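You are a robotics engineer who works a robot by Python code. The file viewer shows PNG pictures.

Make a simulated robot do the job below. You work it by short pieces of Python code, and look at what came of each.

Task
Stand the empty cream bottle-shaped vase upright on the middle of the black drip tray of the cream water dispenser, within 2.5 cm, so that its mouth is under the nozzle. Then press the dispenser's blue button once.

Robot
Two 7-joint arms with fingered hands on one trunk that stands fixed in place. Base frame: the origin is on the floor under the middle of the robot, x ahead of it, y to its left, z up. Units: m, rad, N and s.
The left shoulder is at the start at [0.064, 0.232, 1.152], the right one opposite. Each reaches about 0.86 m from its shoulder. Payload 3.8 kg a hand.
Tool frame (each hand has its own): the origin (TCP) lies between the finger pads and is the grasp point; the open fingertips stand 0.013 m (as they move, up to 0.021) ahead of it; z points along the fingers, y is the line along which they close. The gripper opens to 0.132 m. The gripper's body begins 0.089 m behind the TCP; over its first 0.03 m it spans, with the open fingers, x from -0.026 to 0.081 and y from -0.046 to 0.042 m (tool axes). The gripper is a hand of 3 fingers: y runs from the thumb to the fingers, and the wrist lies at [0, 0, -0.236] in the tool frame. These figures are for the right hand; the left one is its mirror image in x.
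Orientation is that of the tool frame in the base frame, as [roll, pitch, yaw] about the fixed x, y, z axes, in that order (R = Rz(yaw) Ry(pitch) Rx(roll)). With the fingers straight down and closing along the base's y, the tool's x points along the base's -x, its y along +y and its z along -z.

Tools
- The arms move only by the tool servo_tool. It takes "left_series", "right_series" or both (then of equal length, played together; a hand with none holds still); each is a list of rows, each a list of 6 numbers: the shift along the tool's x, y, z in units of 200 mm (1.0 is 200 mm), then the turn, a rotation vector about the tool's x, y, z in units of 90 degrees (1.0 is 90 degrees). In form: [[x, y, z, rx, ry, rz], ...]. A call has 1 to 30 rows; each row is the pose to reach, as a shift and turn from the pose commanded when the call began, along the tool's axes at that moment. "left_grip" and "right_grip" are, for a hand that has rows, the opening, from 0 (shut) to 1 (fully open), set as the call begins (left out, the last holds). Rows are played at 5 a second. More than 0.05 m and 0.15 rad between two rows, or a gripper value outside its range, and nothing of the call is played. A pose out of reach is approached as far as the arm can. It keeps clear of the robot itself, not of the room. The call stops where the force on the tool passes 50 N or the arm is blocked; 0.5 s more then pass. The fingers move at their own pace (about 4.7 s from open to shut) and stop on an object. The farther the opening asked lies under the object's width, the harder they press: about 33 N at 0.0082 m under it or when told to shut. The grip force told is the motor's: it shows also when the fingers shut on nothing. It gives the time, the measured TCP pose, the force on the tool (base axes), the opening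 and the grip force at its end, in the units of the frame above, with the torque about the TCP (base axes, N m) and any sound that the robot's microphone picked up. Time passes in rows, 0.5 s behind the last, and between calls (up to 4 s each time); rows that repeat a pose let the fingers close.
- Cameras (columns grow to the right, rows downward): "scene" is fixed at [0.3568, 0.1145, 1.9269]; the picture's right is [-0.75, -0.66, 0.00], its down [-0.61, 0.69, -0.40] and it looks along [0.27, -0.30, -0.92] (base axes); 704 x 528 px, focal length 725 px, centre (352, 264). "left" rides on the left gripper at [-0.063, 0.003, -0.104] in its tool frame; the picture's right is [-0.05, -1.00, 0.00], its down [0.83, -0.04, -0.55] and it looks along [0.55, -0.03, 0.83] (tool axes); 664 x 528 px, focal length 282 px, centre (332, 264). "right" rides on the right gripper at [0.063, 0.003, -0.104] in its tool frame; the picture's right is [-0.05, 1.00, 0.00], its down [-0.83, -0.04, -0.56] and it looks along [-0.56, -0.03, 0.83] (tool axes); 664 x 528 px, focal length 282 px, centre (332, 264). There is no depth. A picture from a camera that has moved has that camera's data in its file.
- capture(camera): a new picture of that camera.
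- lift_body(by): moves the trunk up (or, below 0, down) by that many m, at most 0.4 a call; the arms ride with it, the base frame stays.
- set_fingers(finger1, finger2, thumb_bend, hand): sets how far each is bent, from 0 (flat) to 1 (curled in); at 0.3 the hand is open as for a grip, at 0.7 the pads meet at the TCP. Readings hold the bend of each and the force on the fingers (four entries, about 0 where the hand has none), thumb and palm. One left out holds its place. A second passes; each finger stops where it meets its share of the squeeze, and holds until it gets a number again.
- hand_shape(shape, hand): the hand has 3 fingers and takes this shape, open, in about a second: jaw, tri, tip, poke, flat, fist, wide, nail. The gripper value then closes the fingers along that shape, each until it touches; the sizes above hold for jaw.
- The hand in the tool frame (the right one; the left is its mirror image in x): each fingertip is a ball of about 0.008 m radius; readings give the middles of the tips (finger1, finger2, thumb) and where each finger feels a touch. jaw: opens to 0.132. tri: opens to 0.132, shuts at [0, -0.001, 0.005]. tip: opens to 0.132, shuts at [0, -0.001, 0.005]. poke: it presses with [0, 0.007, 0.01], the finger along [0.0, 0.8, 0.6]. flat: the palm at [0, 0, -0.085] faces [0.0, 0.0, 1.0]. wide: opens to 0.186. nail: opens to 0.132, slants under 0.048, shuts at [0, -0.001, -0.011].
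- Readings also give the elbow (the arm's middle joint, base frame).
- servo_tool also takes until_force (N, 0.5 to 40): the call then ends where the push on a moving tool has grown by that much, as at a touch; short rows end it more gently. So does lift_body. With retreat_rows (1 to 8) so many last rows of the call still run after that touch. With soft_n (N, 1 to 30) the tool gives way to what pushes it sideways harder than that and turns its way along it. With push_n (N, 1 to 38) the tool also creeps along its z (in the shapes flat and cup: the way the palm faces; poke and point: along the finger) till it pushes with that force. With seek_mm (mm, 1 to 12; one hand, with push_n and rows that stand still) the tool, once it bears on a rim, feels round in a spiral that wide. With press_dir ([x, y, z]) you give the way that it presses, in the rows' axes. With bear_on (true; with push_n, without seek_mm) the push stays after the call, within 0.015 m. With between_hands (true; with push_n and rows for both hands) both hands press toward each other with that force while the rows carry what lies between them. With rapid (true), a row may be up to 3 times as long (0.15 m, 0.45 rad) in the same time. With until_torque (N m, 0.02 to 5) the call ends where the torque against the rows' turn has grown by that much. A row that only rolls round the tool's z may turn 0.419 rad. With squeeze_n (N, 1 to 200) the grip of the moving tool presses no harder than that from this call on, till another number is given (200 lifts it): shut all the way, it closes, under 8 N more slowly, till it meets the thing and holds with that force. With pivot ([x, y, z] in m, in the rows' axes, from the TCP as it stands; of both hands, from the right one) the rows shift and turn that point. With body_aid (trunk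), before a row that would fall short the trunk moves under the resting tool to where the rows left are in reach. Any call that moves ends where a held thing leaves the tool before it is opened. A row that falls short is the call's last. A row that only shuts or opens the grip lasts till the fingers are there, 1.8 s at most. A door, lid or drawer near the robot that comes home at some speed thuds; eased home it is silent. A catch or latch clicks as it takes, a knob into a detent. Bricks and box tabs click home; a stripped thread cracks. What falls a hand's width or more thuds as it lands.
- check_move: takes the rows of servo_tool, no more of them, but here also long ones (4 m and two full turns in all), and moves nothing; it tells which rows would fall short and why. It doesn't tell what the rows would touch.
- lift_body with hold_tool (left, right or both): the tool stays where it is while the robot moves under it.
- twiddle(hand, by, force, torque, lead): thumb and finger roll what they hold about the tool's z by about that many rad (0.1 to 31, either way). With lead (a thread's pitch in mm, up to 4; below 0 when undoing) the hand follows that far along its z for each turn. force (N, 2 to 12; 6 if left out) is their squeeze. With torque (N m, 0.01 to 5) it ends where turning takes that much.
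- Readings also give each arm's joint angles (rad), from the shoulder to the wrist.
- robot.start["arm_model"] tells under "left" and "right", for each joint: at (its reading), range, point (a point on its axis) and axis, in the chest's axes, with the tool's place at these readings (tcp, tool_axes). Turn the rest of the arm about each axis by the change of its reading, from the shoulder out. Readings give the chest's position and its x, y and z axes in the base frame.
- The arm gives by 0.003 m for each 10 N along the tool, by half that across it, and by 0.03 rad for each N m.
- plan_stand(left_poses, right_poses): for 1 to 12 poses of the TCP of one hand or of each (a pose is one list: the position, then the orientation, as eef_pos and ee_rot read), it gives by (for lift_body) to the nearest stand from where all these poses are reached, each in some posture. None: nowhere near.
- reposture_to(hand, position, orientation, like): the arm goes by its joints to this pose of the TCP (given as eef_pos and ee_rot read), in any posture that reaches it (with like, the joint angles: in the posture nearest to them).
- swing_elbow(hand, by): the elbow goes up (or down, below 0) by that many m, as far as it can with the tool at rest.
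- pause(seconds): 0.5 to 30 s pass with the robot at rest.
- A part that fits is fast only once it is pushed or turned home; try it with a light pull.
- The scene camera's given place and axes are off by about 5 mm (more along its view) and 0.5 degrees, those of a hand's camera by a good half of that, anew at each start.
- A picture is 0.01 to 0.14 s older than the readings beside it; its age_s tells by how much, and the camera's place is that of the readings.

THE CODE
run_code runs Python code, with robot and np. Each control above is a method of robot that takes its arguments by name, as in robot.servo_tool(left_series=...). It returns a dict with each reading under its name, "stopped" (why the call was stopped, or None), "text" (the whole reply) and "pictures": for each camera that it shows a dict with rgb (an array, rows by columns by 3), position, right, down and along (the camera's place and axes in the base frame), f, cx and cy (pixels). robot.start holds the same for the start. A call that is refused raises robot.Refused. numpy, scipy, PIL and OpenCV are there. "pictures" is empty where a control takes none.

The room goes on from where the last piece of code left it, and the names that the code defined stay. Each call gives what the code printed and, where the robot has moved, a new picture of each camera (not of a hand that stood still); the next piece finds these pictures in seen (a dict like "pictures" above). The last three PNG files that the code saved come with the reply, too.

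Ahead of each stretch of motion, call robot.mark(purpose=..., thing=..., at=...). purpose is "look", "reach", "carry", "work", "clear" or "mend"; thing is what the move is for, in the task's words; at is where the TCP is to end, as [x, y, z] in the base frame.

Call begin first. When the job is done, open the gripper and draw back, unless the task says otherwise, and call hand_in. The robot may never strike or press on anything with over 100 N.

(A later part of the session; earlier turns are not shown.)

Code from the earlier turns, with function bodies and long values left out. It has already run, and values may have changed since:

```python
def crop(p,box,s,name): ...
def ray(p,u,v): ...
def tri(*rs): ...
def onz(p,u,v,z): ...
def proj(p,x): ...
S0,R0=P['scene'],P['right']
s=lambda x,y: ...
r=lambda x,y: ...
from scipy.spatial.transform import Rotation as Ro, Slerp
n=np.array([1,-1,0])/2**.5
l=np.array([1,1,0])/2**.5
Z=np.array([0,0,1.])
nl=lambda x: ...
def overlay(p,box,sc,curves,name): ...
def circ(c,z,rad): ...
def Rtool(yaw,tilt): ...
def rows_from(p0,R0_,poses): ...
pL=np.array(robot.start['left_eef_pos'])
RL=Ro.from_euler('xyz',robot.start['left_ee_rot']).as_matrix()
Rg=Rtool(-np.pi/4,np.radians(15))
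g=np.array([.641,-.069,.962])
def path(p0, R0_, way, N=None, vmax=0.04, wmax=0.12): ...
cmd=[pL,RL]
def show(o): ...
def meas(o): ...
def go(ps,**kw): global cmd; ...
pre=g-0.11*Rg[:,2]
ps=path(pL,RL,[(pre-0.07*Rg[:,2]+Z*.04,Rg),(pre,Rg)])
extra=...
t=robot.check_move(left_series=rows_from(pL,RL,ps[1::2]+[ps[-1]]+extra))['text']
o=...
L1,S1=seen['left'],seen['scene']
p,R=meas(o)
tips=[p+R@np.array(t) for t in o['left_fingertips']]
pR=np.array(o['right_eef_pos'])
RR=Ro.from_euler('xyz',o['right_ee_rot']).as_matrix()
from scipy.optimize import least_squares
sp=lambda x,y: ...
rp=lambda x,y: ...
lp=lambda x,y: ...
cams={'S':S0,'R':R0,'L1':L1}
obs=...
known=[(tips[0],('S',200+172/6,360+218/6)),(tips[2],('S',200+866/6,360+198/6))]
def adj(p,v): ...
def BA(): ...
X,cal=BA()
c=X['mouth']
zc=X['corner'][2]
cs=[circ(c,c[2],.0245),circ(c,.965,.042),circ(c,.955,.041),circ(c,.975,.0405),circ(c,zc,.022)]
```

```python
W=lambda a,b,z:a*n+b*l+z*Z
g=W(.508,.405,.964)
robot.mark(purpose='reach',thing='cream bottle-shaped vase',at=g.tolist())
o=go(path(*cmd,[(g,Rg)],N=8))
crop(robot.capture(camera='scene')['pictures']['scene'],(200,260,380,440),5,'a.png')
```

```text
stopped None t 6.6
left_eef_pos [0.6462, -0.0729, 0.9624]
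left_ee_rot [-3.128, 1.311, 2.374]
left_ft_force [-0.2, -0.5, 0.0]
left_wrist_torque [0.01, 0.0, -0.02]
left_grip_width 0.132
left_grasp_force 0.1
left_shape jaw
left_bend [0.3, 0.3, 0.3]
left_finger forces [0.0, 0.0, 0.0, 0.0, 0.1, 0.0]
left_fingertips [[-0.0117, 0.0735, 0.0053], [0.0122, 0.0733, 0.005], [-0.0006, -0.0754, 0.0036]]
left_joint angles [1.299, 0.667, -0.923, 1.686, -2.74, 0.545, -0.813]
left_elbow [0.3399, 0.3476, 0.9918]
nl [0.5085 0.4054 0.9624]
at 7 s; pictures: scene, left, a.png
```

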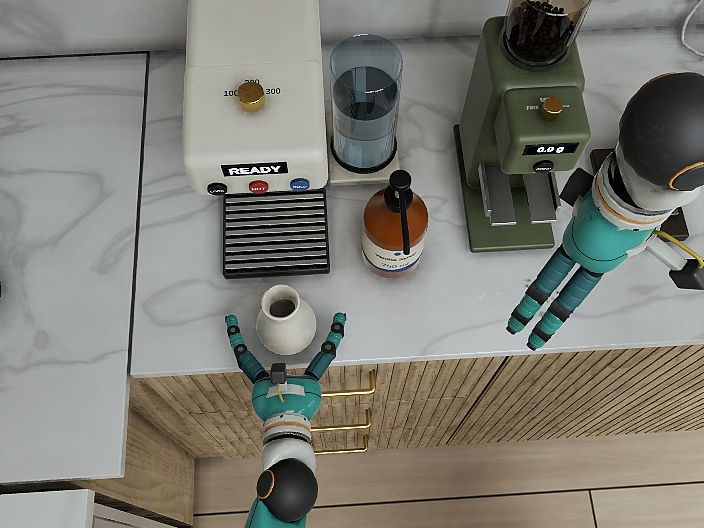

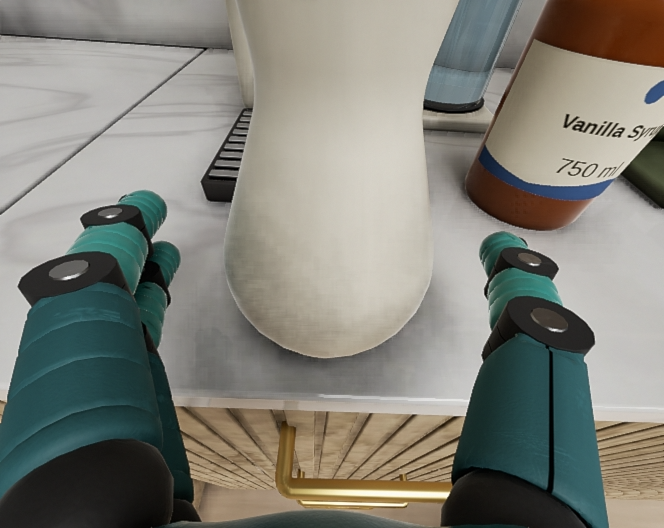

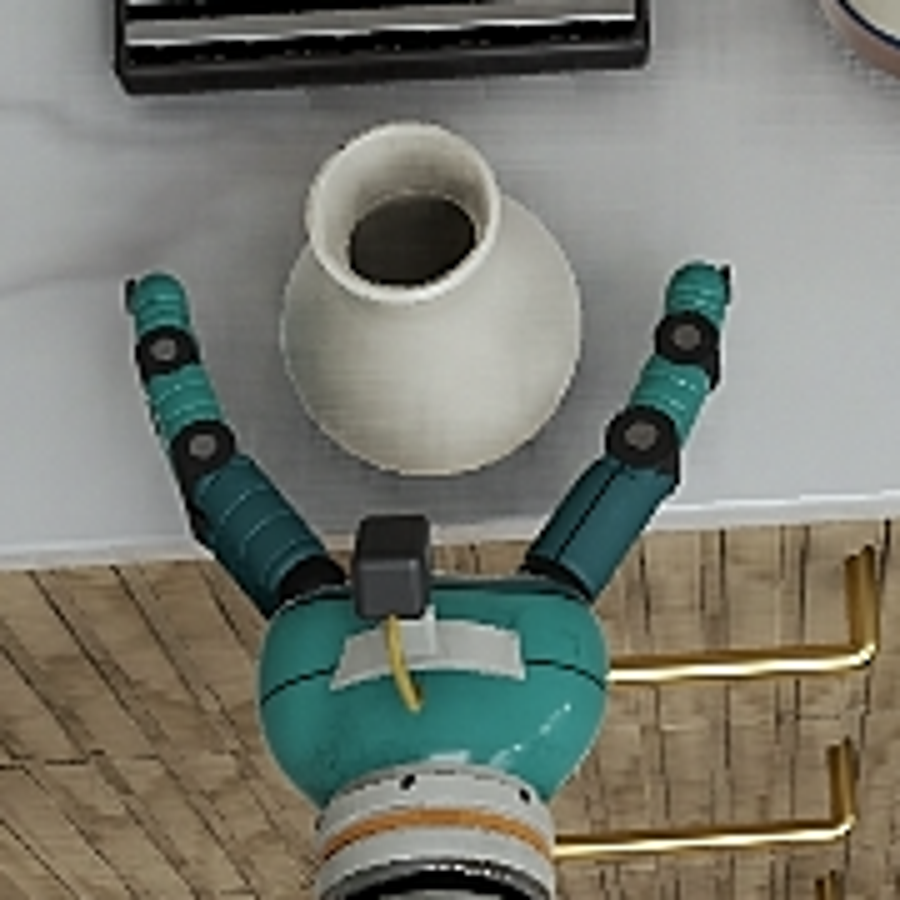

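```python
L2=seen['left']
o=go([tuple(cmd)],left_grip=0.0,squeeze_n=16)
print(o['text'])
crop(robot.capture(camera='scene')['pictures']['scene'],(200,260,380,440),5,'a.png')
```

```text
stopped None t 9.7
left_eef_pos [0.6462, -0.0727, 0.9627]
left_ee_rot [-3.133, 1.31, 2.366]
left_ft_force [0.7, 0.4, 1.0]
left_mean force [0.3, 0.12, -0.05]
left_wrist_torque [0.04, -0.02, -0.02]
left_grip_width 0.0738
left_grasp_force 15.7
left_shape jaw
left_bend [0.49, 0.48, 0.47]
left_finger forces [7.3, 7.5, 0.0, 0.1, 14.1, 0.1]
left_fingertips [[-0.0126, 0.0425, 0.0051], [0.0121, 0.0448, 0.0044], [-0.0004, -0.0479, 0.004]]
left_touch [[-0.0103, 0.0373, 0.0054], [0.01, 0.0382, 0.0046], [-0.0005, -0.0405, 0.0037]]
left_joint angles [1.3, 0.667, -0.925, 1.686, -2.74, 0.545, -0.813]
left_elbow [0.3399, 0.3476, 0.9918]
nl [0.5083 0.4055 0.9627]
t: 9.7
left_eef_pos: [0.6462, -0.0727, 0.9627]
left_ee_rot: [-3.133, 1.31, 2.366]
left_ft_force: [0.7, 0.4, 1.0]
left_mean force: [0.3, 0.12, -0.05]
left_wrist_torque: [0.04, -0.02, -0.02]
left_grip_width: 0.0738
left_grasp_force: 15.7
left_shape: jaw
left_bend: [0.49, 0.48, 0.47]
left_finger forces: [7.3, 7.5, 0.0, 0.1, 14.1, 0.1]
left_fingertips: [[-0.0126, 0.0425, 0.0051], [0.0121, 0.0448, 0.0044], [-0.0004, -0.0479, 0.004]]
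left_touch: [[-0.0103, 0.0373, 0.0054], [0.01, 0.0382, 0.0046], [-0.0005, -0.0405, 0.0037]]
left_joint angles: [1.3, 0.667, -0.925, 1.686, -2.74, 0.545, -0.813]
left_elbow: [0.3399, 0.3476, 0.9918]
right_eef_pos: [0.3789, -0.2227, 1.2963]
right_ee_rot: [-3.141, -0.001, 3.141]
right_ft_force: [-0.2, 0.3, -0.9]
right_mean force: [-0.06, -0.09, 0.07]
right_wrist_torque: [-0.02, 0.0, -0.03]
right_grip_width: 0.1321
right_grasp_force: 0.0
right_shape: jaw
right_bend: [0.3, 0.3, 0.3]
right_finger forces: [0.0, 0.0, 0.1, 0.0, 0.0, 0.0]
right_fingertips: [[0.0115, 0.0742, 0.0046], [-0.0117, 0.0743, 0.0046], [0.0003, -0.0747, 0.004]]
right_joint angles: [2.913, 1.272, -1.777, 1.501, 2.374, -2.011, -0.682]
right_elbow: [0.1969, -0.4087, 1.3852]
left joints allow a turn about the tool's z of: [2.443, -3.665]
trunk travel left (down, up): [-0.426, 0.056]
chest position: [0.0227, -0.0011, 1.1284]
chest axes: [[0.94, 0.0, -0.3413], [0.0, 1.0, 0.0], [0.3413, 0.0, 0.94]]
at 10 s; pictures: scene, left, a.png
```

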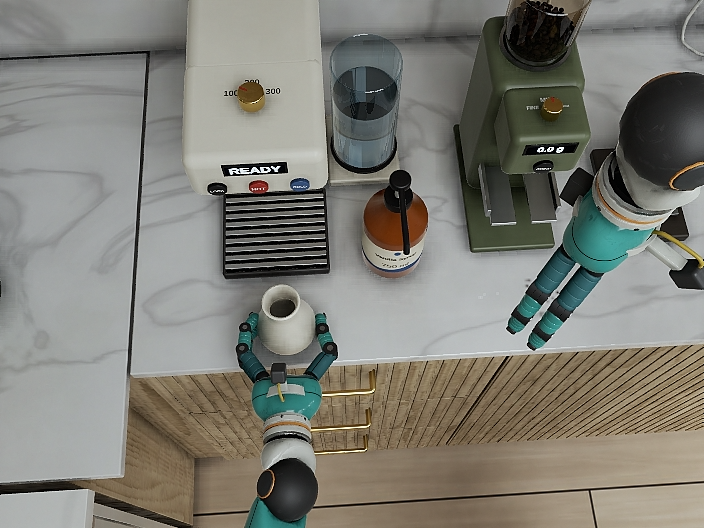

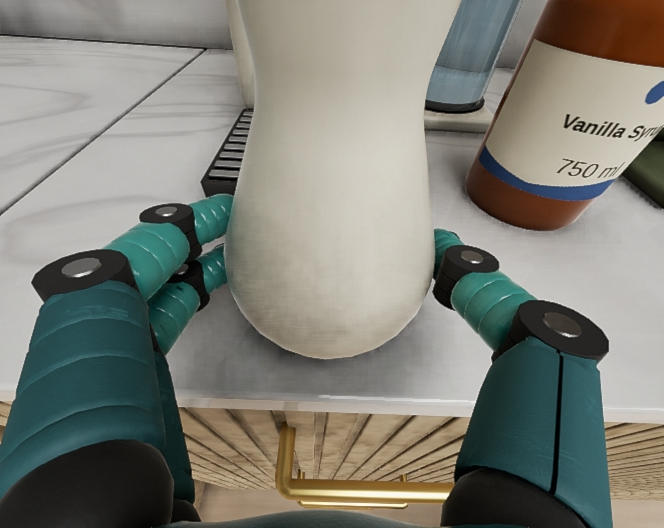

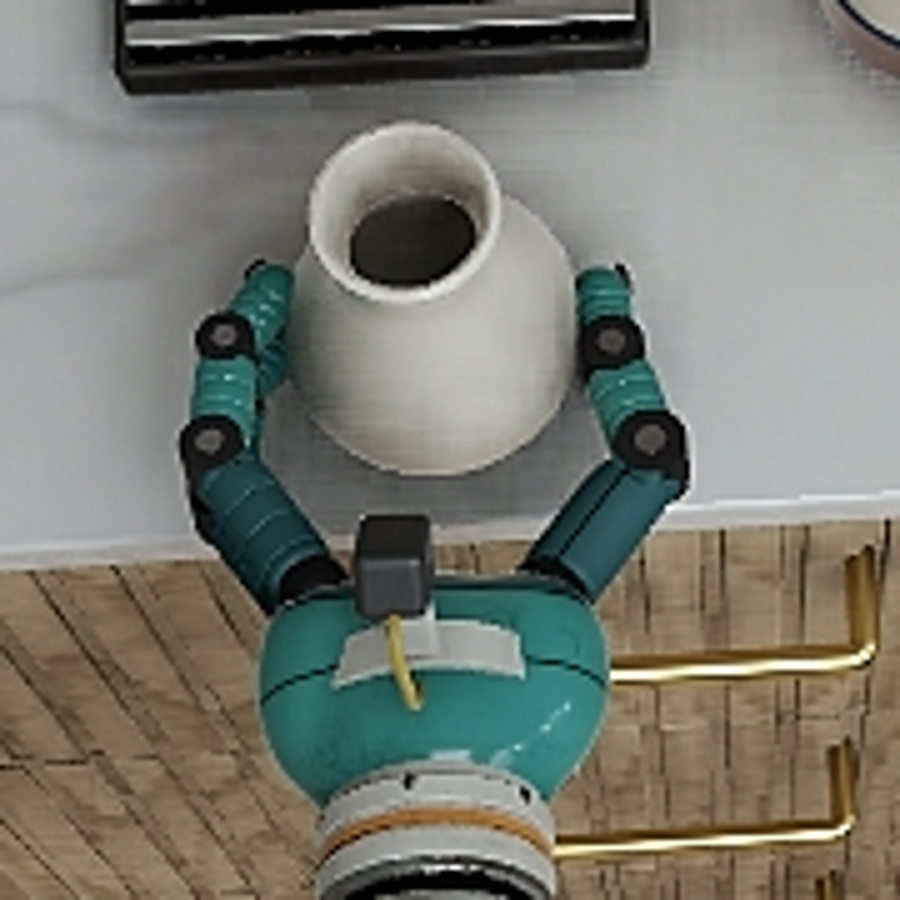

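```python
L3=seen['left']
o_,d_=ray(adj(L1,cal['L']),220+105/4,637/4);print('tray foot',nl(o_+d_*(.604-o_@n)/(d_@n)))
place=W(.673,.420,.984)
robot.mark(purpose='carry',thing='cream bottle-shaped vase',at=place.tolist())
o=go(path(*cmd,[(W(.508,.405,.999),Rg),(W(.555,.412,.999),Rg)],N=7))
crop(robot.capture(camera='scene')['pictures']['scene'],(200,200,380,380),5,'a.png')
```

```text
tray foot [0.604  0.4991 0.9134]
stopped None t 11.6
left_eef_pos [0.683, -0.0992, 0.9986]
left_ee_rot [-3.129, 1.31, 2.372]
left_ft_force [-0.2, -0.4, -3.9]
left_wrist_torque [0.02, -0.04, -0.02]
left_grip_width 0.0737
left_grasp_force 16.3
left_shape jaw
left_bend [0.49, 0.48, 0.47]
left_finger forces [7.7, 8.0, 0.0, 0.0, 16.1, 0.1]
left_fingertips [[-0.0126, 0.0425, 0.0051], [0.0121, 0.0448, 0.0044], [-0.0004, -0.0479, 0.004]]
left_touch [[-0.0087, 0.0364, 0.0047], [0.0103, 0.0389, 0.0052], [0.0002, -0.0409, 0.004]]
left_joint angles [1.457, 0.606, -0.963, 1.508, -2.608, 0.515, -0.869]
left_elbow [0.365, 0.3157, 1.0293]
nl [0.5531 0.4128 0.9986]
at 12 s; pictures: scene, left, a.png
```

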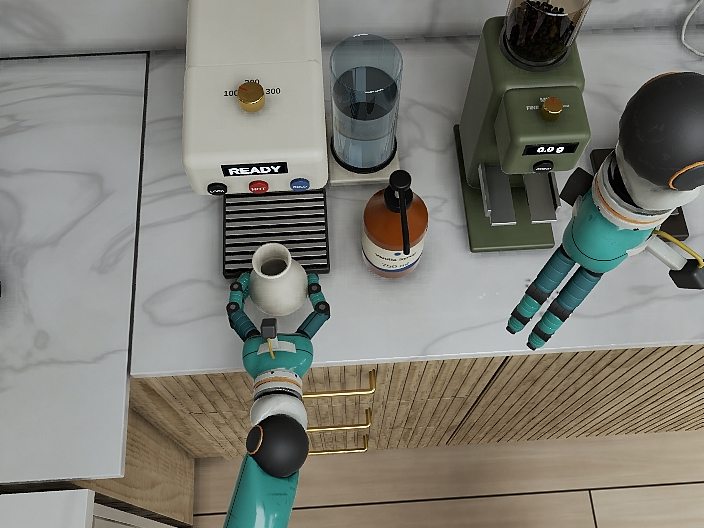

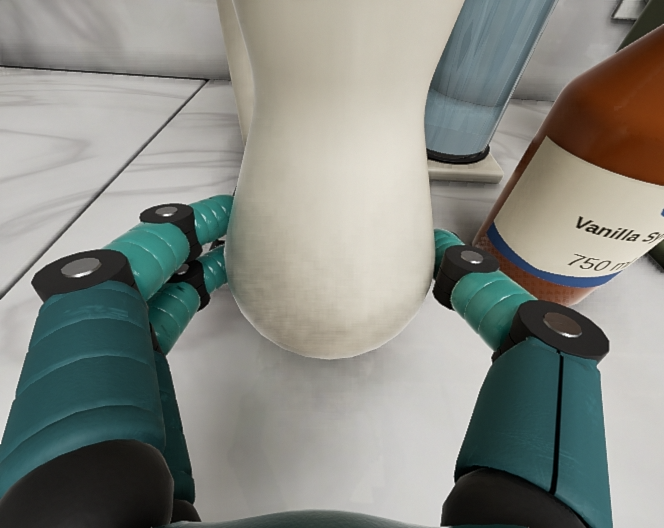

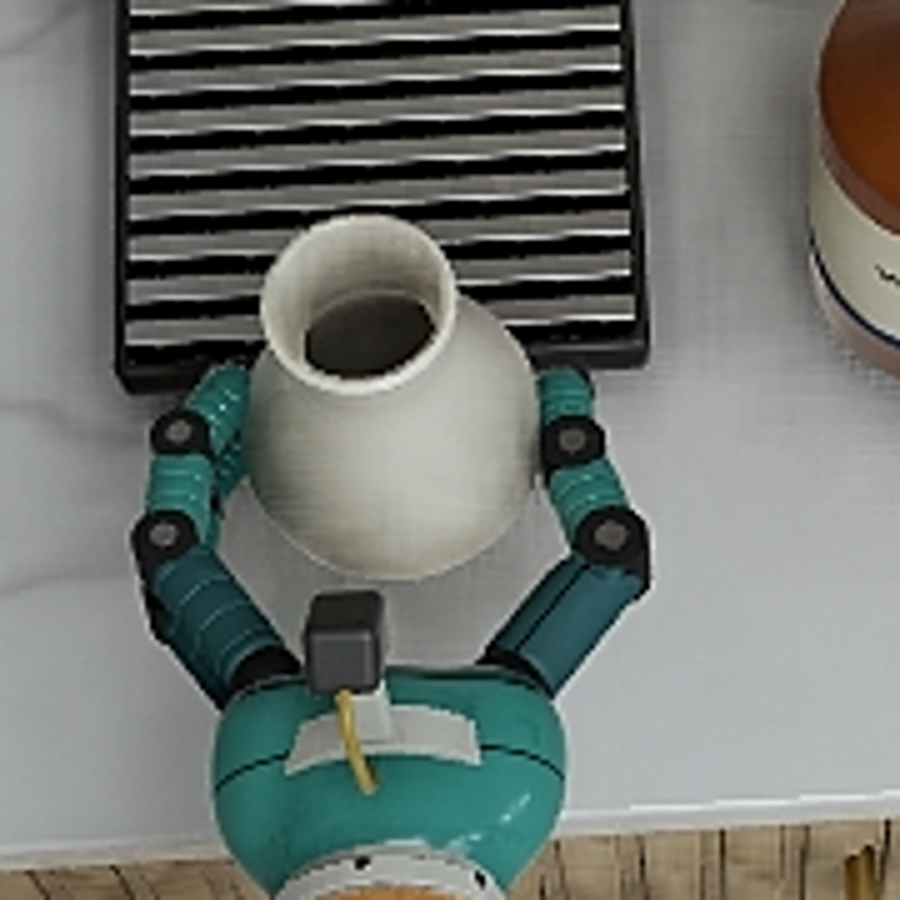

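```python
place=W(.675,.420,.983)
robot.mark(purpose='carry',thing='cream bottle-shaped vase',at=place.tolist())
o=go(path(*cmd,[(W(.63,.42,.996),Rg),(W(.675,.420,.992),Rg)],N=10))
crop(robot.capture(camera='scene')['pictures']['scene'],(190,140,370,320),5,'a.png')
R4=robot.capture(camera='right')['pictures']['right']
p=meas(o)[0];dv=p-np.array([0.6462,-0.0727,0.9627]);c=X['mouth']+dv;print(nl(c))
cs=[circ(c,c[2],.0245),circ(c,.963+dv[2],.042),circ(W(.671,.42,0),.931,.022)]
overlay(adj(R4,cal['R']),(300,250,440,410),6,cs,'b.png')
```

```text
stopped None t 14.2
left_eef_pos [0.7743, -0.1792, 0.9912]
left_ee_rot [-3.132, 1.304, 2.364]
left_ft_force [0.5, -0.7, -2.4]
left_wrist_torque [0.0, 0.0, 0.01]
left_grip_width 0.0736
left_grasp_force 15.7
left_shape jaw
left_bend [0.49, 0.48, 0.47]
left_finger forces [7.8, 8.1, 0.0, 0.0, 16.4, 0.0]
left_fingertips [[-0.012, 0.0424, 0.0049], [0.0121, 0.0443, 0.0045], [-0.0004, -0.0479, 0.004]]
left_touch [[-0.0085, 0.037, 0.0047], [0.0107, 0.0396, 0.0045], [0.0002, -0.0411, 0.0043]]
left_joint angles [1.827, 0.251, -1.407, 0.648, -1.459, 0.106, -1.66]
left_elbow [0.3817, 0.1652, 1.1005]
nl [0.6742 0.4208 0.9912]
[0.6719 0.4209 1.0829]
at 14 s; pictures: scene, left, a.png, b.png
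```

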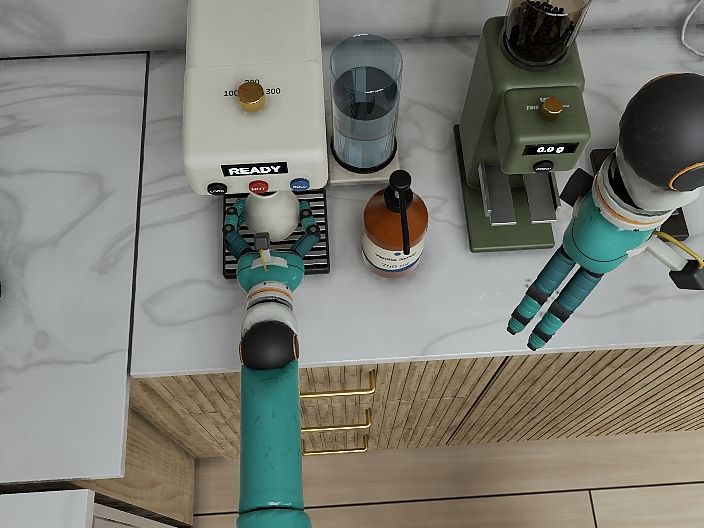

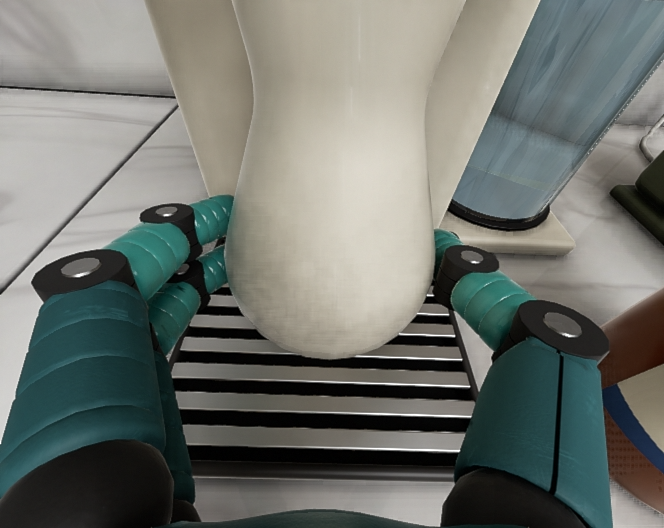

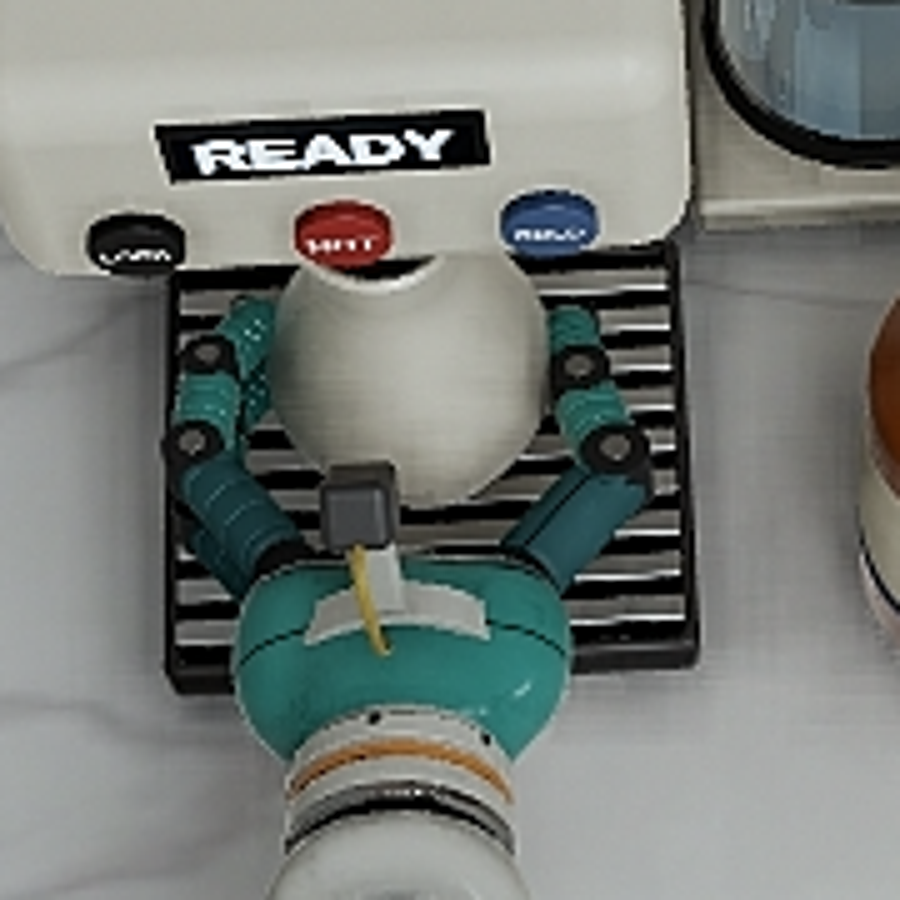

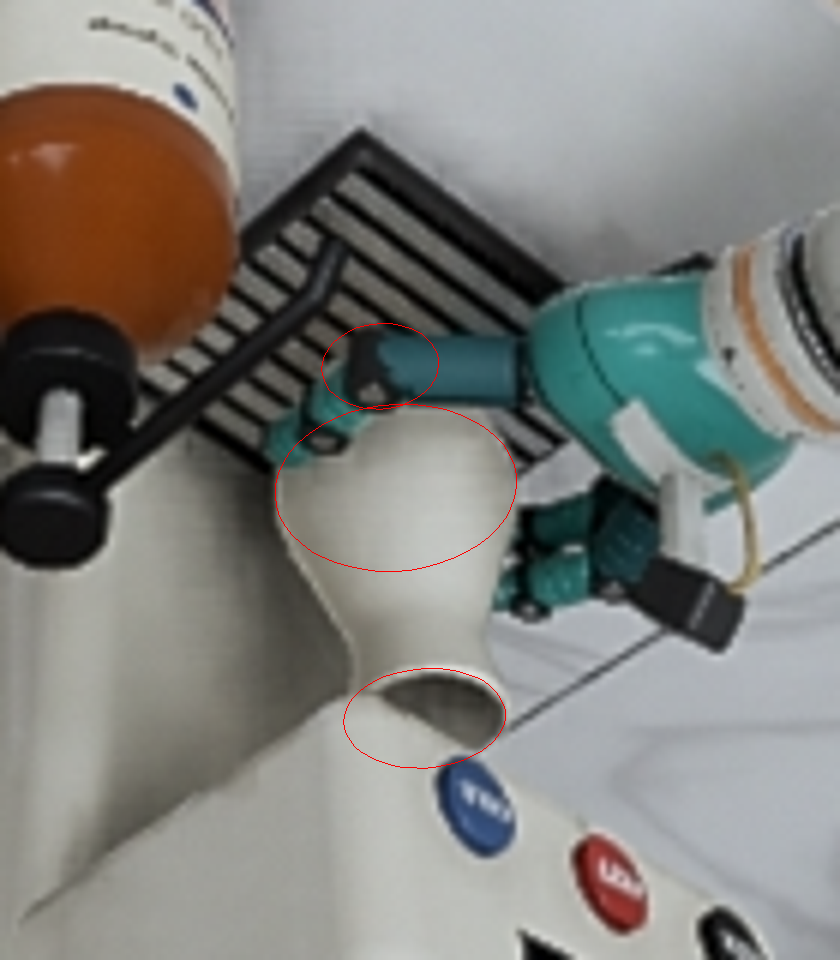

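```python
p0=cmd[0].copy()
o=go([(p0-Z*.0014*i,Rg) for i in range(1,12)],until_force=3.5)
print(o['text'][:300])
```

```text
stopped stopped in row 10 (left hand): the force on the tool changed by as much as was asked; the commanded pose now lies on the row's line, as far along as the tool got t 16.8
left_eef_pos [0.7747, -0.1799, 0.9805]
left_ee_rot [-3.14, 1.306, 2.358]
left_ft_force [0.0, 0.7, 1.9]
left_wrist_torque [0.06, -0.04, -0.01]
left_grip_width 0.0736
left_grasp_force 15.7
left_shape jaw
left_bend [0.49, 0.48, 0.47]
left_finger forces [8.6, 7.8, 0.1, 0.0, 16.3, 0.1]
left_fingertips [[-0.0118, 0.0429, 0.0048], [0.0121, 0.0443, 0.0045], [-0.0004, -0.0479, 0.004]]
left_touch [[-0.0103, 0.0364, 0.0051], [0.0111, 0.0393, 0.0052], [-0.0001, -0.0414, 0.0036]]
left_joint angles [1.784, 0.218, -1.306, 0.604, -1.417, 0.131, -1.819]
left_elbow [0.3804, 0.1616, 1.0864]
nl [0.675  0.4206 0.9805]
t: 16.8
left_eef_pos: [0.7747, -0.1799, 0.9805]
left_ee_rot: [-3.14, 1.306, 2.358]
left_ft_force: [0.0, 0.7, 1.9]
left_wrist_torque: [0.06, -0.04, -0.01]
left_grip_width: 0.0736
left_grasp_force: 15.7
left_shape: jaw
left_bend: [0.49, 0.48, 0.47]
left_finger forces: [8.6, 7.8, 0.1, 0.0, 16.3, 0.1]
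l
at 17 s; pictures: scene, left
```

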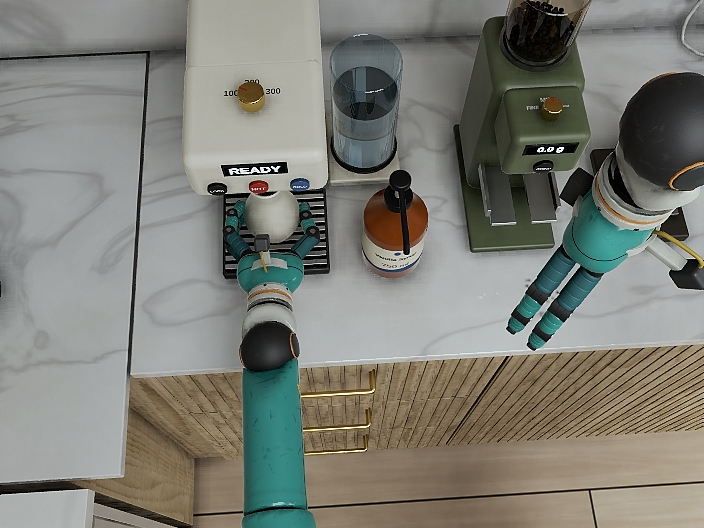

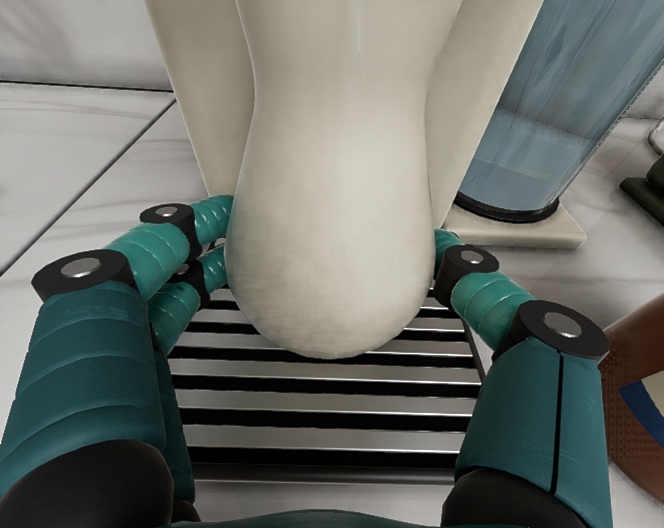

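```python
back=W(.55,.42,1.01)
robot.mark(purpose='clear',thing='cream bottle-shaped vase',at=back.tolist())
o=go([tuple(cmd)],left_grip=0.88)
crop(robot.capture(camera='scene')['pictures']['scene'],(190,140,370,320),5,'a.png')
```

```text
stopped None t 18.8
left_eef_pos [0.7747, -0.1798, 0.9804]
left_ee_rot [-3.134, 1.307, 2.364]
left_ft_force [-0.9, 0.3, -0.7]
left_mean force [-0.37, 0.03, 0.3]
left_wrist_torque [0.01, -0.01, 0.04]
left_grip_width 0.1152
left_grasp_force 0.0
left_shape jaw
left_bend [0.35, 0.35, 0.36]
left_finger forces [0.1, 0.0, 0.0, 0.0, 0.0, 0.0]
left_fingertips [[-0.0115, 0.0663, 0.0051], [0.012, 0.0659, 0.0062], [0.0005, -0.0665, 0.0038]]
left_joint angles [1.784, 0.22, -1.306, 0.604, -1.415, 0.131, -1.819]
left_elbow [0.3804, 0.1616, 1.0864]
nl [0.6749 0.4207 0.9804]
at 19 s; pictures: scene, left, a.png
```

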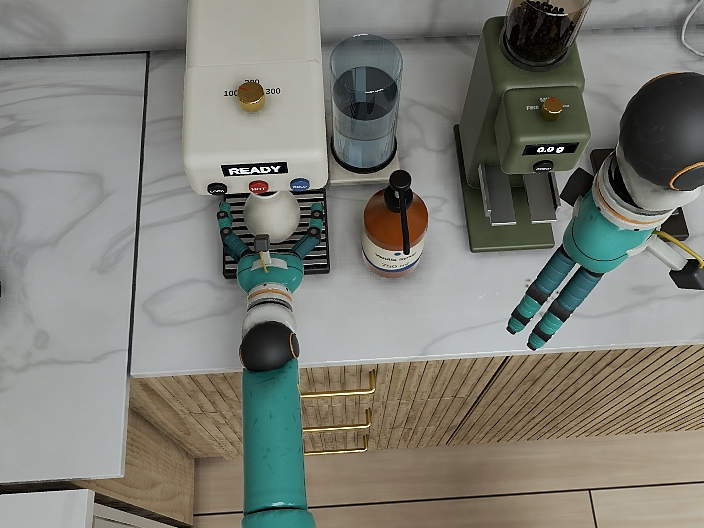

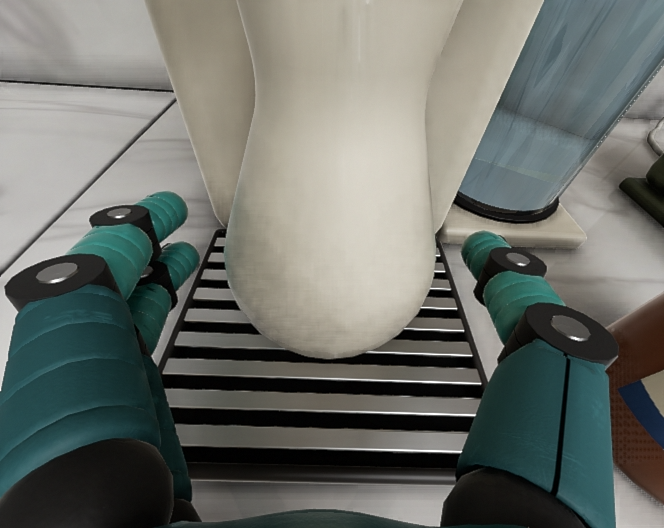

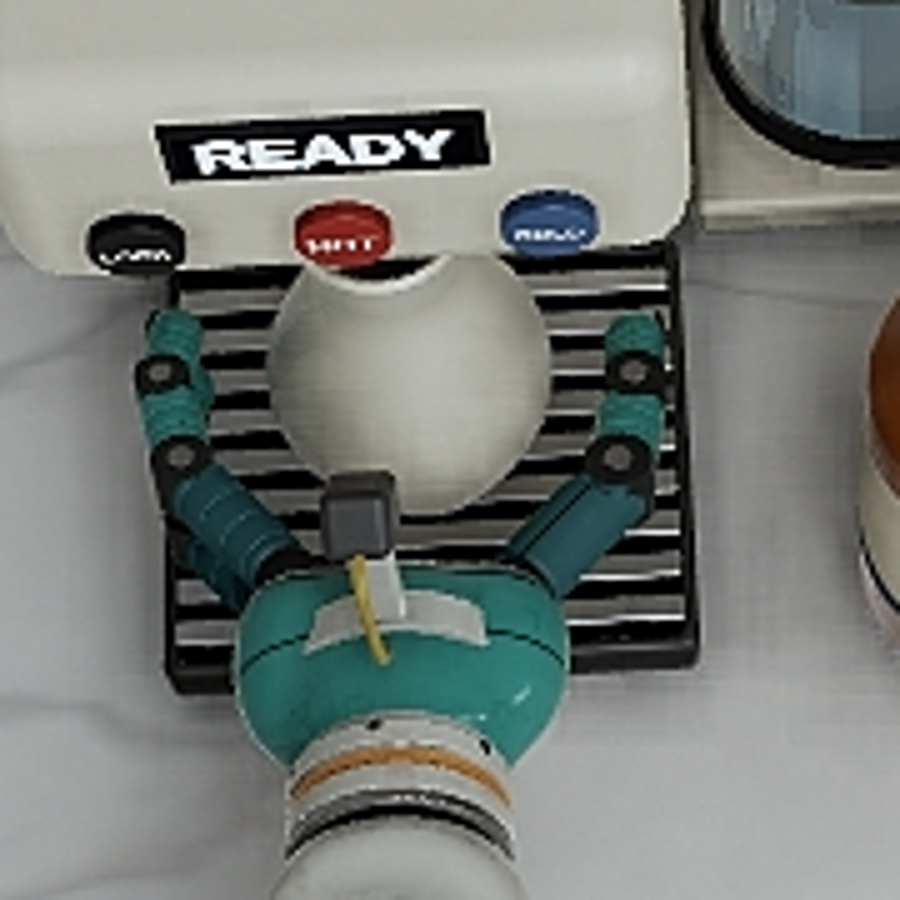

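```python
Rp=Rtool(-np.pi/4,0)
back=W(.555,.42,1.055)
ps=path(*cmd,[(W(.575,.42,.99),Rg),(back,Rp)],N=9)
t=robot.check_move(left_series=rows_from(*cmd,ps))['text'];print(t)
if t.startswith('every row'):
    robot.mark(purpose='clear',thing='cream bottle-shaped vase',at=back.tolist())
    o=go(ps);L5=o['pictures'].get('left') or robot.capture(camera='left')['pictures']['left']
    crop(L5,(180,0,500,280),3,'b.png')
    if not o['stopped']:
        robot.mark(purpose='reach',thing="dispenser's blue button",at=W(.60,.37,1.159).tolist())
        o=robot.hand_shape(shape='poke',hand='left');show(o)
crop(robot.capture(camera='scene')['pictures']['scene'],(180,160,380,380),4,'a.png')
```

```text
every row is in reach
left fingertips at the last pose, as now bent (base frame): [[0.739, -0.052, 1.066], [0.74, -0.053, 1.042], [0.645, -0.146, 1.054]]
stopped None t 21.3
left_eef_pos [0.6895, -0.0945, 1.0541]
left_ee_rot [-0.848, 1.568, -1.631]
left_ft_force [-0.1, 0.2, 0.1]
left_wrist_torque [0.0, 0.01, 0.01]
left_grip_width 0.1152
left_grasp_force 0.0
left_shape jaw
left_bend [0.35, 0.35, 0.36]
left_finger forces [0.0, 0.1, 0.0, 0.0, 0.0, 0.1]
left_fingertips [[-0.0115, 0.0663, 0.0051], [0.012, 0.0659, 0.0062], [0.0005, -0.0665, 0.0038]]
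left_joint angles [2.197, 0.642, -2.149, 1.52, -0.696, -0.731, -1.862]
left_elbow [0.3771, 0.2632, 1.2307]
nl [0.5544 0.4207 1.0541]
stopped None t 22.9
left_eef_pos [0.6895, -0.0947, 1.0537]
left_ee_rot [-1.047, 1.566, -1.833]
left_ft_force [1.0, 0.8, -0.2]
left_wrist_torque [0.0, 0.04, 0.04]
left_grip_width 0.0
left_grasp_force 0.0
left_shape poke
left_bend [0.73, 0.72, 1.0]
left_finger forces [0.0, 0.0, 0.0, 0.0, 0.1, 0.0]
left_fingertips [[-0.012, 0.016, -0.0198], [0.0125, 0.0163, -0.0177], [0.0004, 0.0255, -0.0149]]
left_joint angles [2.197, 0.642, -2.149, 1.52, -0.696, -0.73, -1.862]
left_elbow [0.3771, 0.2632, 1.2307]
nl [0.5545 0.4206 1.0537]
at 23 s; pictures: scene, left, b.png, a.png
```

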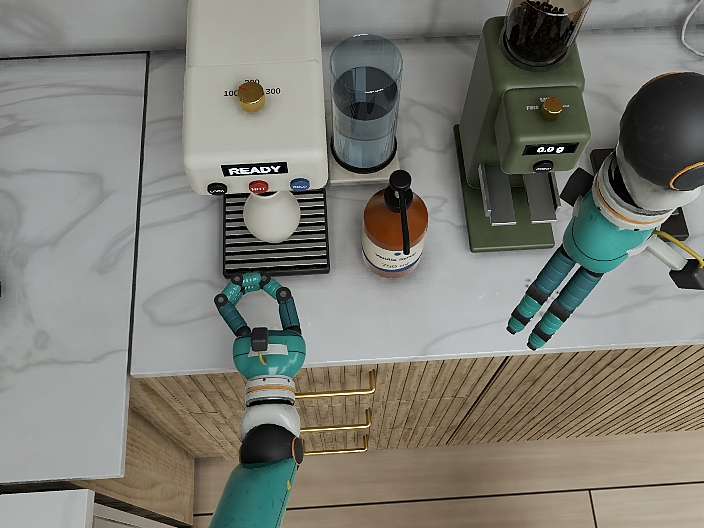

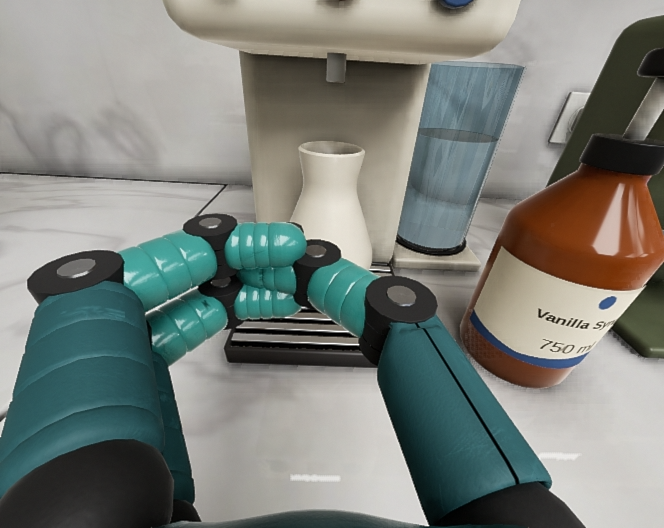

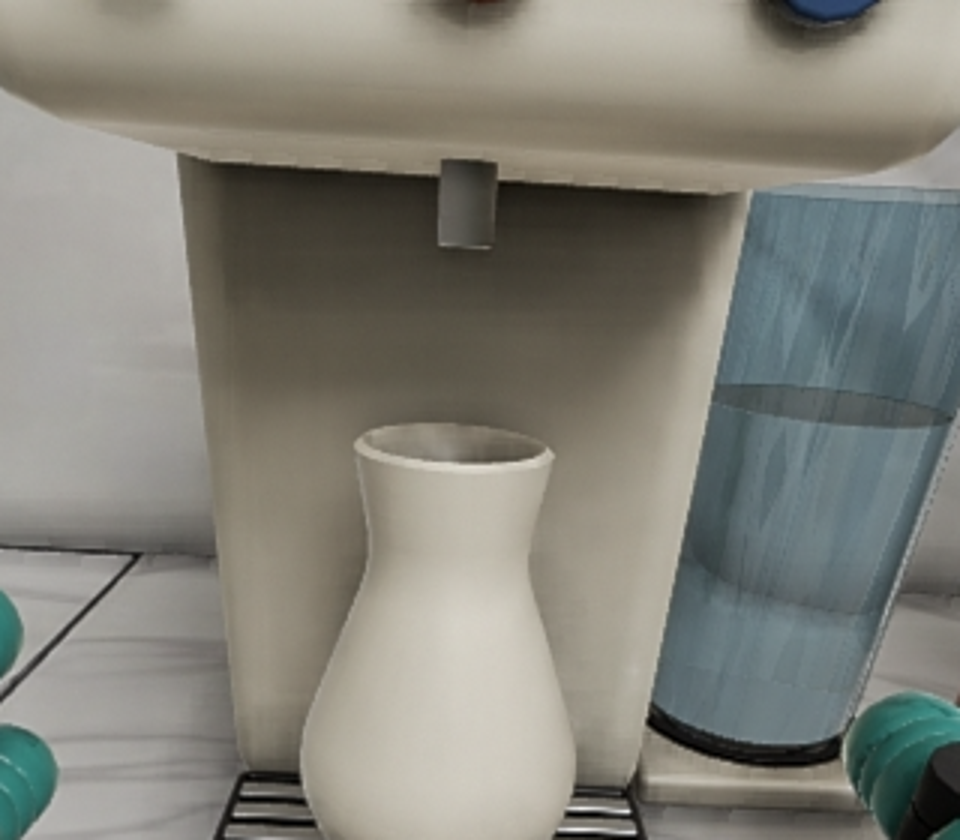

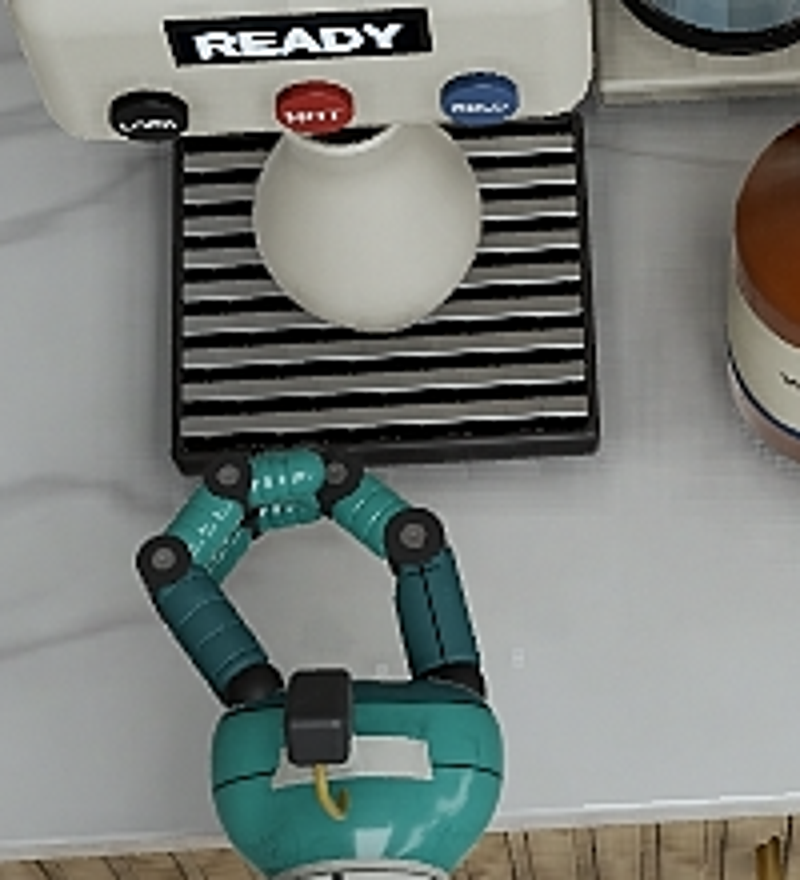

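```python
print(o['text'])
o=robot.capture(camera='left');print(o['text'])
L6=o['pictures']['left'];crop(L6,(0,0,664,528),2,'a.png')
L5a=adj(L5,cal['L'])
def onn(p,u,v,a):
    o_,d_=ray(p,u,v);return o_+d_*(a-o_@n)/(d_@n)
print('nozzle tip',nl(onn(L5a,180+465/3,247/3,.672)),'root',nl(onn(L5a,180+469/3,161/3,.672)),'mouth',nl(onn(L5a,180+454/3,447/3,.672)),'head back',nl(onn(L5a,180+469/3,178/3,.739)))
print('blue bottom',nl(onn(L5a,180+828/3,20/3,.615)))
R6=robot.capture(camera='right')['pictures']['right']
cs=[circ(W(.671,.42,0),1.073,.0245),circ(W(.671,.42,0),.981,.042),circ(W(.671,.42,0),.931,.022)]
overlay(adj(R6,cal['R']),(300,250,440,410),6,cs,'b.png')
```

```text
t: 22.9
left_eef_pos: [0.6895, -0.0947, 1.0537]
left_ee_rot: [-1.047, 1.566, -1.833]
left_ft_force: [1.0, 0.8, -0.2]
left_wrist_torque: [0.0, 0.04, 0.04]
left_grip_width: 0.0
left_grasp_force: 0.0
left_shape: poke
left_bend: [0.73, 0.72, 1.0]
left_finger forces: [0.0, 0.0, 0.0, 0.0, 0.1, 0.0]
left_fingertips: [[-0.012, 0.016, -0.0198], [0.0125, 0.0163, -0.0177], [0.0004, 0.0255, -0.0149]]
left_joint angles: [2.197, 0.642, -2.149, 1.52, -0.696, -0.73, -1.862]
left_elbow: [0.3771, 0.2632, 1.2307]
right_eef_pos: [0.3792, -0.2226, 1.2958]
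right_ee_rot: [-3.141, -0.001, 3.141]
right_ft_force: [0.1, 1.1, 0.1]
right_wrist_torque: [0.03, -0.03, 0.0]
right_grip_width: 0.1321
right_grasp_force: 0.0
right_shape: jaw
right_bend: [0.3, 0.3, 0.3]
right_finger forces: [0.0, 0.1, 0.0, 0.1, 0.1, 0.0]
right_fingertips: [[0.0115, 0.0742, 0.0046], [-0.0117, 0.0743, 0.0046], [0.0003, -0.0747, 0.004]]
right_joint angles: [2.908, 1.272, -1.772, 1.503, 2.372, -2.012, -0.681]
right_elbow: [0.2007, -0.4094, 1.388]
trunk travel left (down, up): [-0.426, 0.055]
chest position: [0.0225, 0.0012, 1.128]
chest axes: [[0.9401, 0.0, -0.3408], [0.0, 1.0, 0.0], [0.3408, 0.0, 0.9401]]
taken
nozzle tip [0.672  0.4196 1.1144] root [0.672  0.4197 1.1296] mouth [0.672  0.4199 1.0726] head back [0.739  0.4187 1.1296]
blue bottom [0.615  0.369  1.1458]
at 23 s; pictures: a.png, b.png
```

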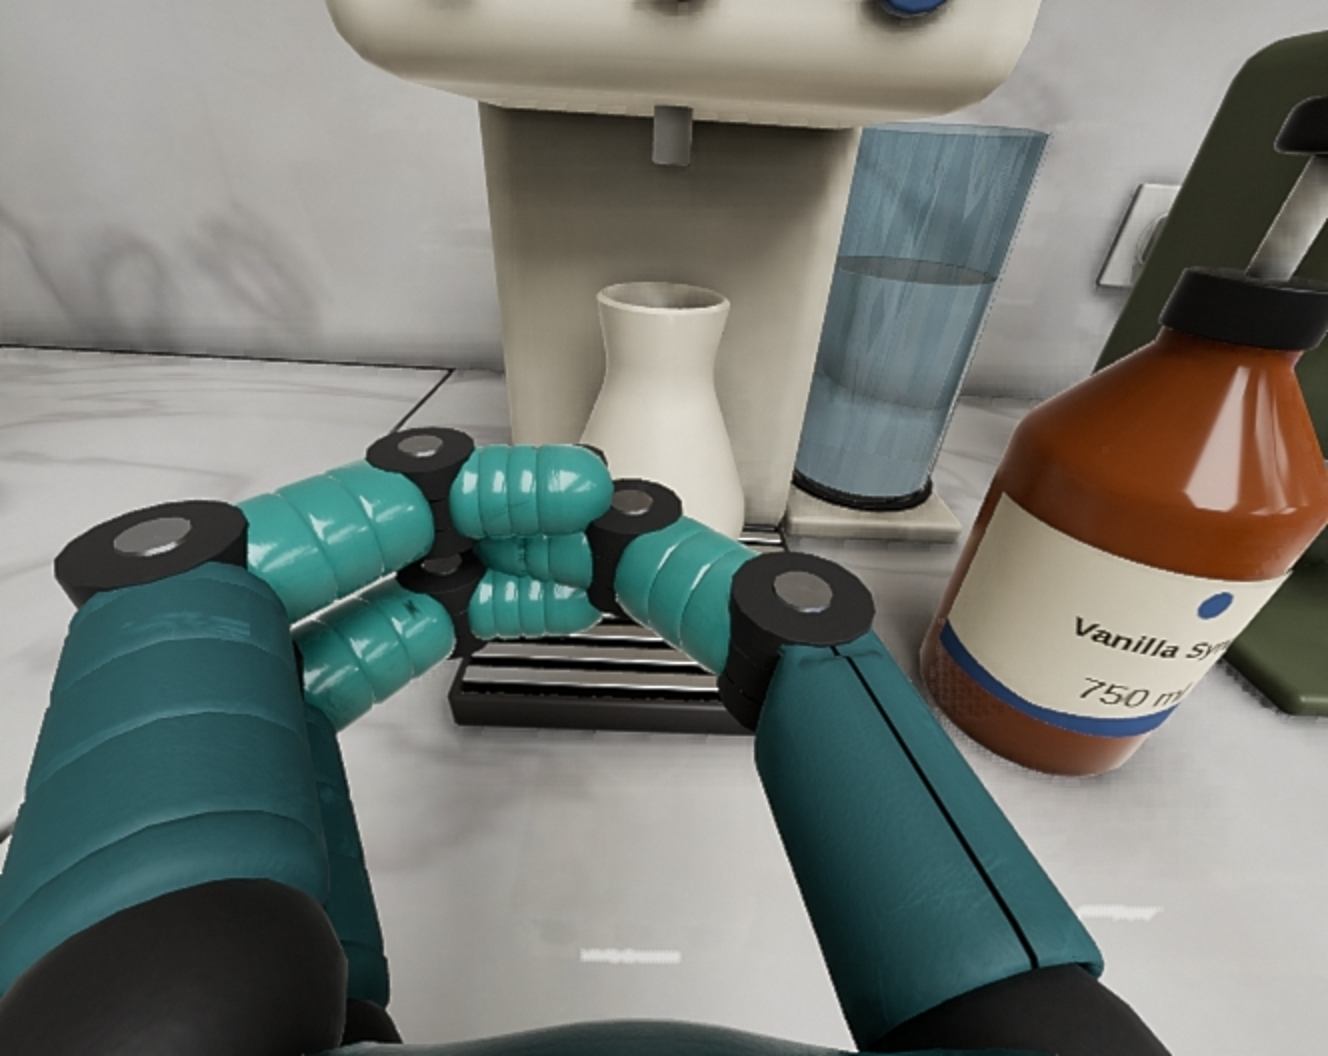

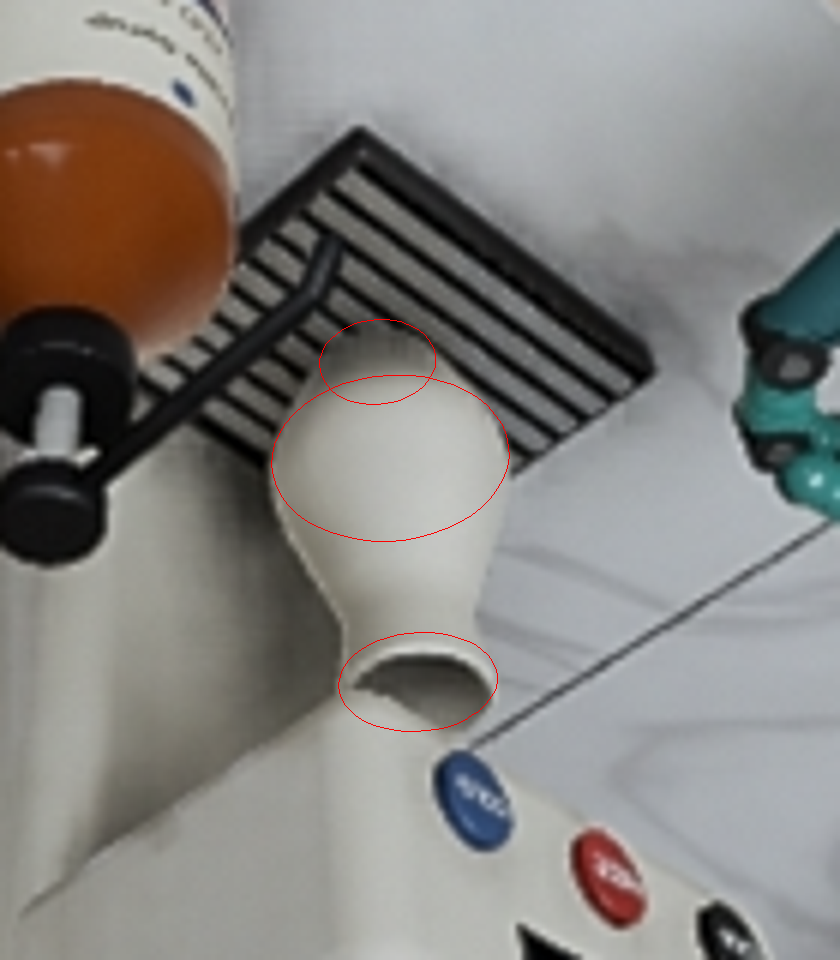

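```python
prep=W(.57,.372,1.158)
ps=path(*cmd,[(W(.555,.40,1.14),Rp),(prep,Rp)],N=8)
t=robot.check_move(left_series=rows_from(*cmd,ps+[(W(.615,.372,1.158),Rp)]))['text'];print(t)
if t.startswith('every row'):
    robot.mark(purpose='reach',thing="dispenser's blue button",at=prep.tolist())
    o=go(ps)
crop(robot.capture(camera='scene')['pictures']['scene'],(220,150,380,330),5,'a.png')
```

```text
every row is in reach
left fingertips at the last pose, as now bent (base frame): [[0.695, -0.147, 1.169], [0.696, -0.147, 1.145], [0.705, -0.143, 1.157]]
stopped None t 25.0
left_eef_pos [0.6652, -0.1398, 1.1574]
left_ee_rot [-1.119, 1.566, -1.903]
left_ft_force [-0.2, 0.0, 0.2]
left_wrist_torque [-0.03, -0.02, -0.01]
left_grip_width 0.0
left_grasp_force 0.1
left_shape poke
left_bend [0.73, 0.73, 1.0]
left_finger forces [0.0, 0.1, 0.0, 0.1, 0.0, 0.1]
left_fingertips [[-0.0122, 0.0172, -0.0211], [0.0114, 0.0172, -0.0212], [0.0003, 0.0248, -0.0194]]
left_joint angles [2.438, 0.621, -2.14, 1.578, -0.433, -0.639, -1.941]
left_elbow [0.3511, 0.2367, 1.3045]
nl [0.5692 0.3715 1.1574]
at 25 s; pictures: scene, left, a.png
```

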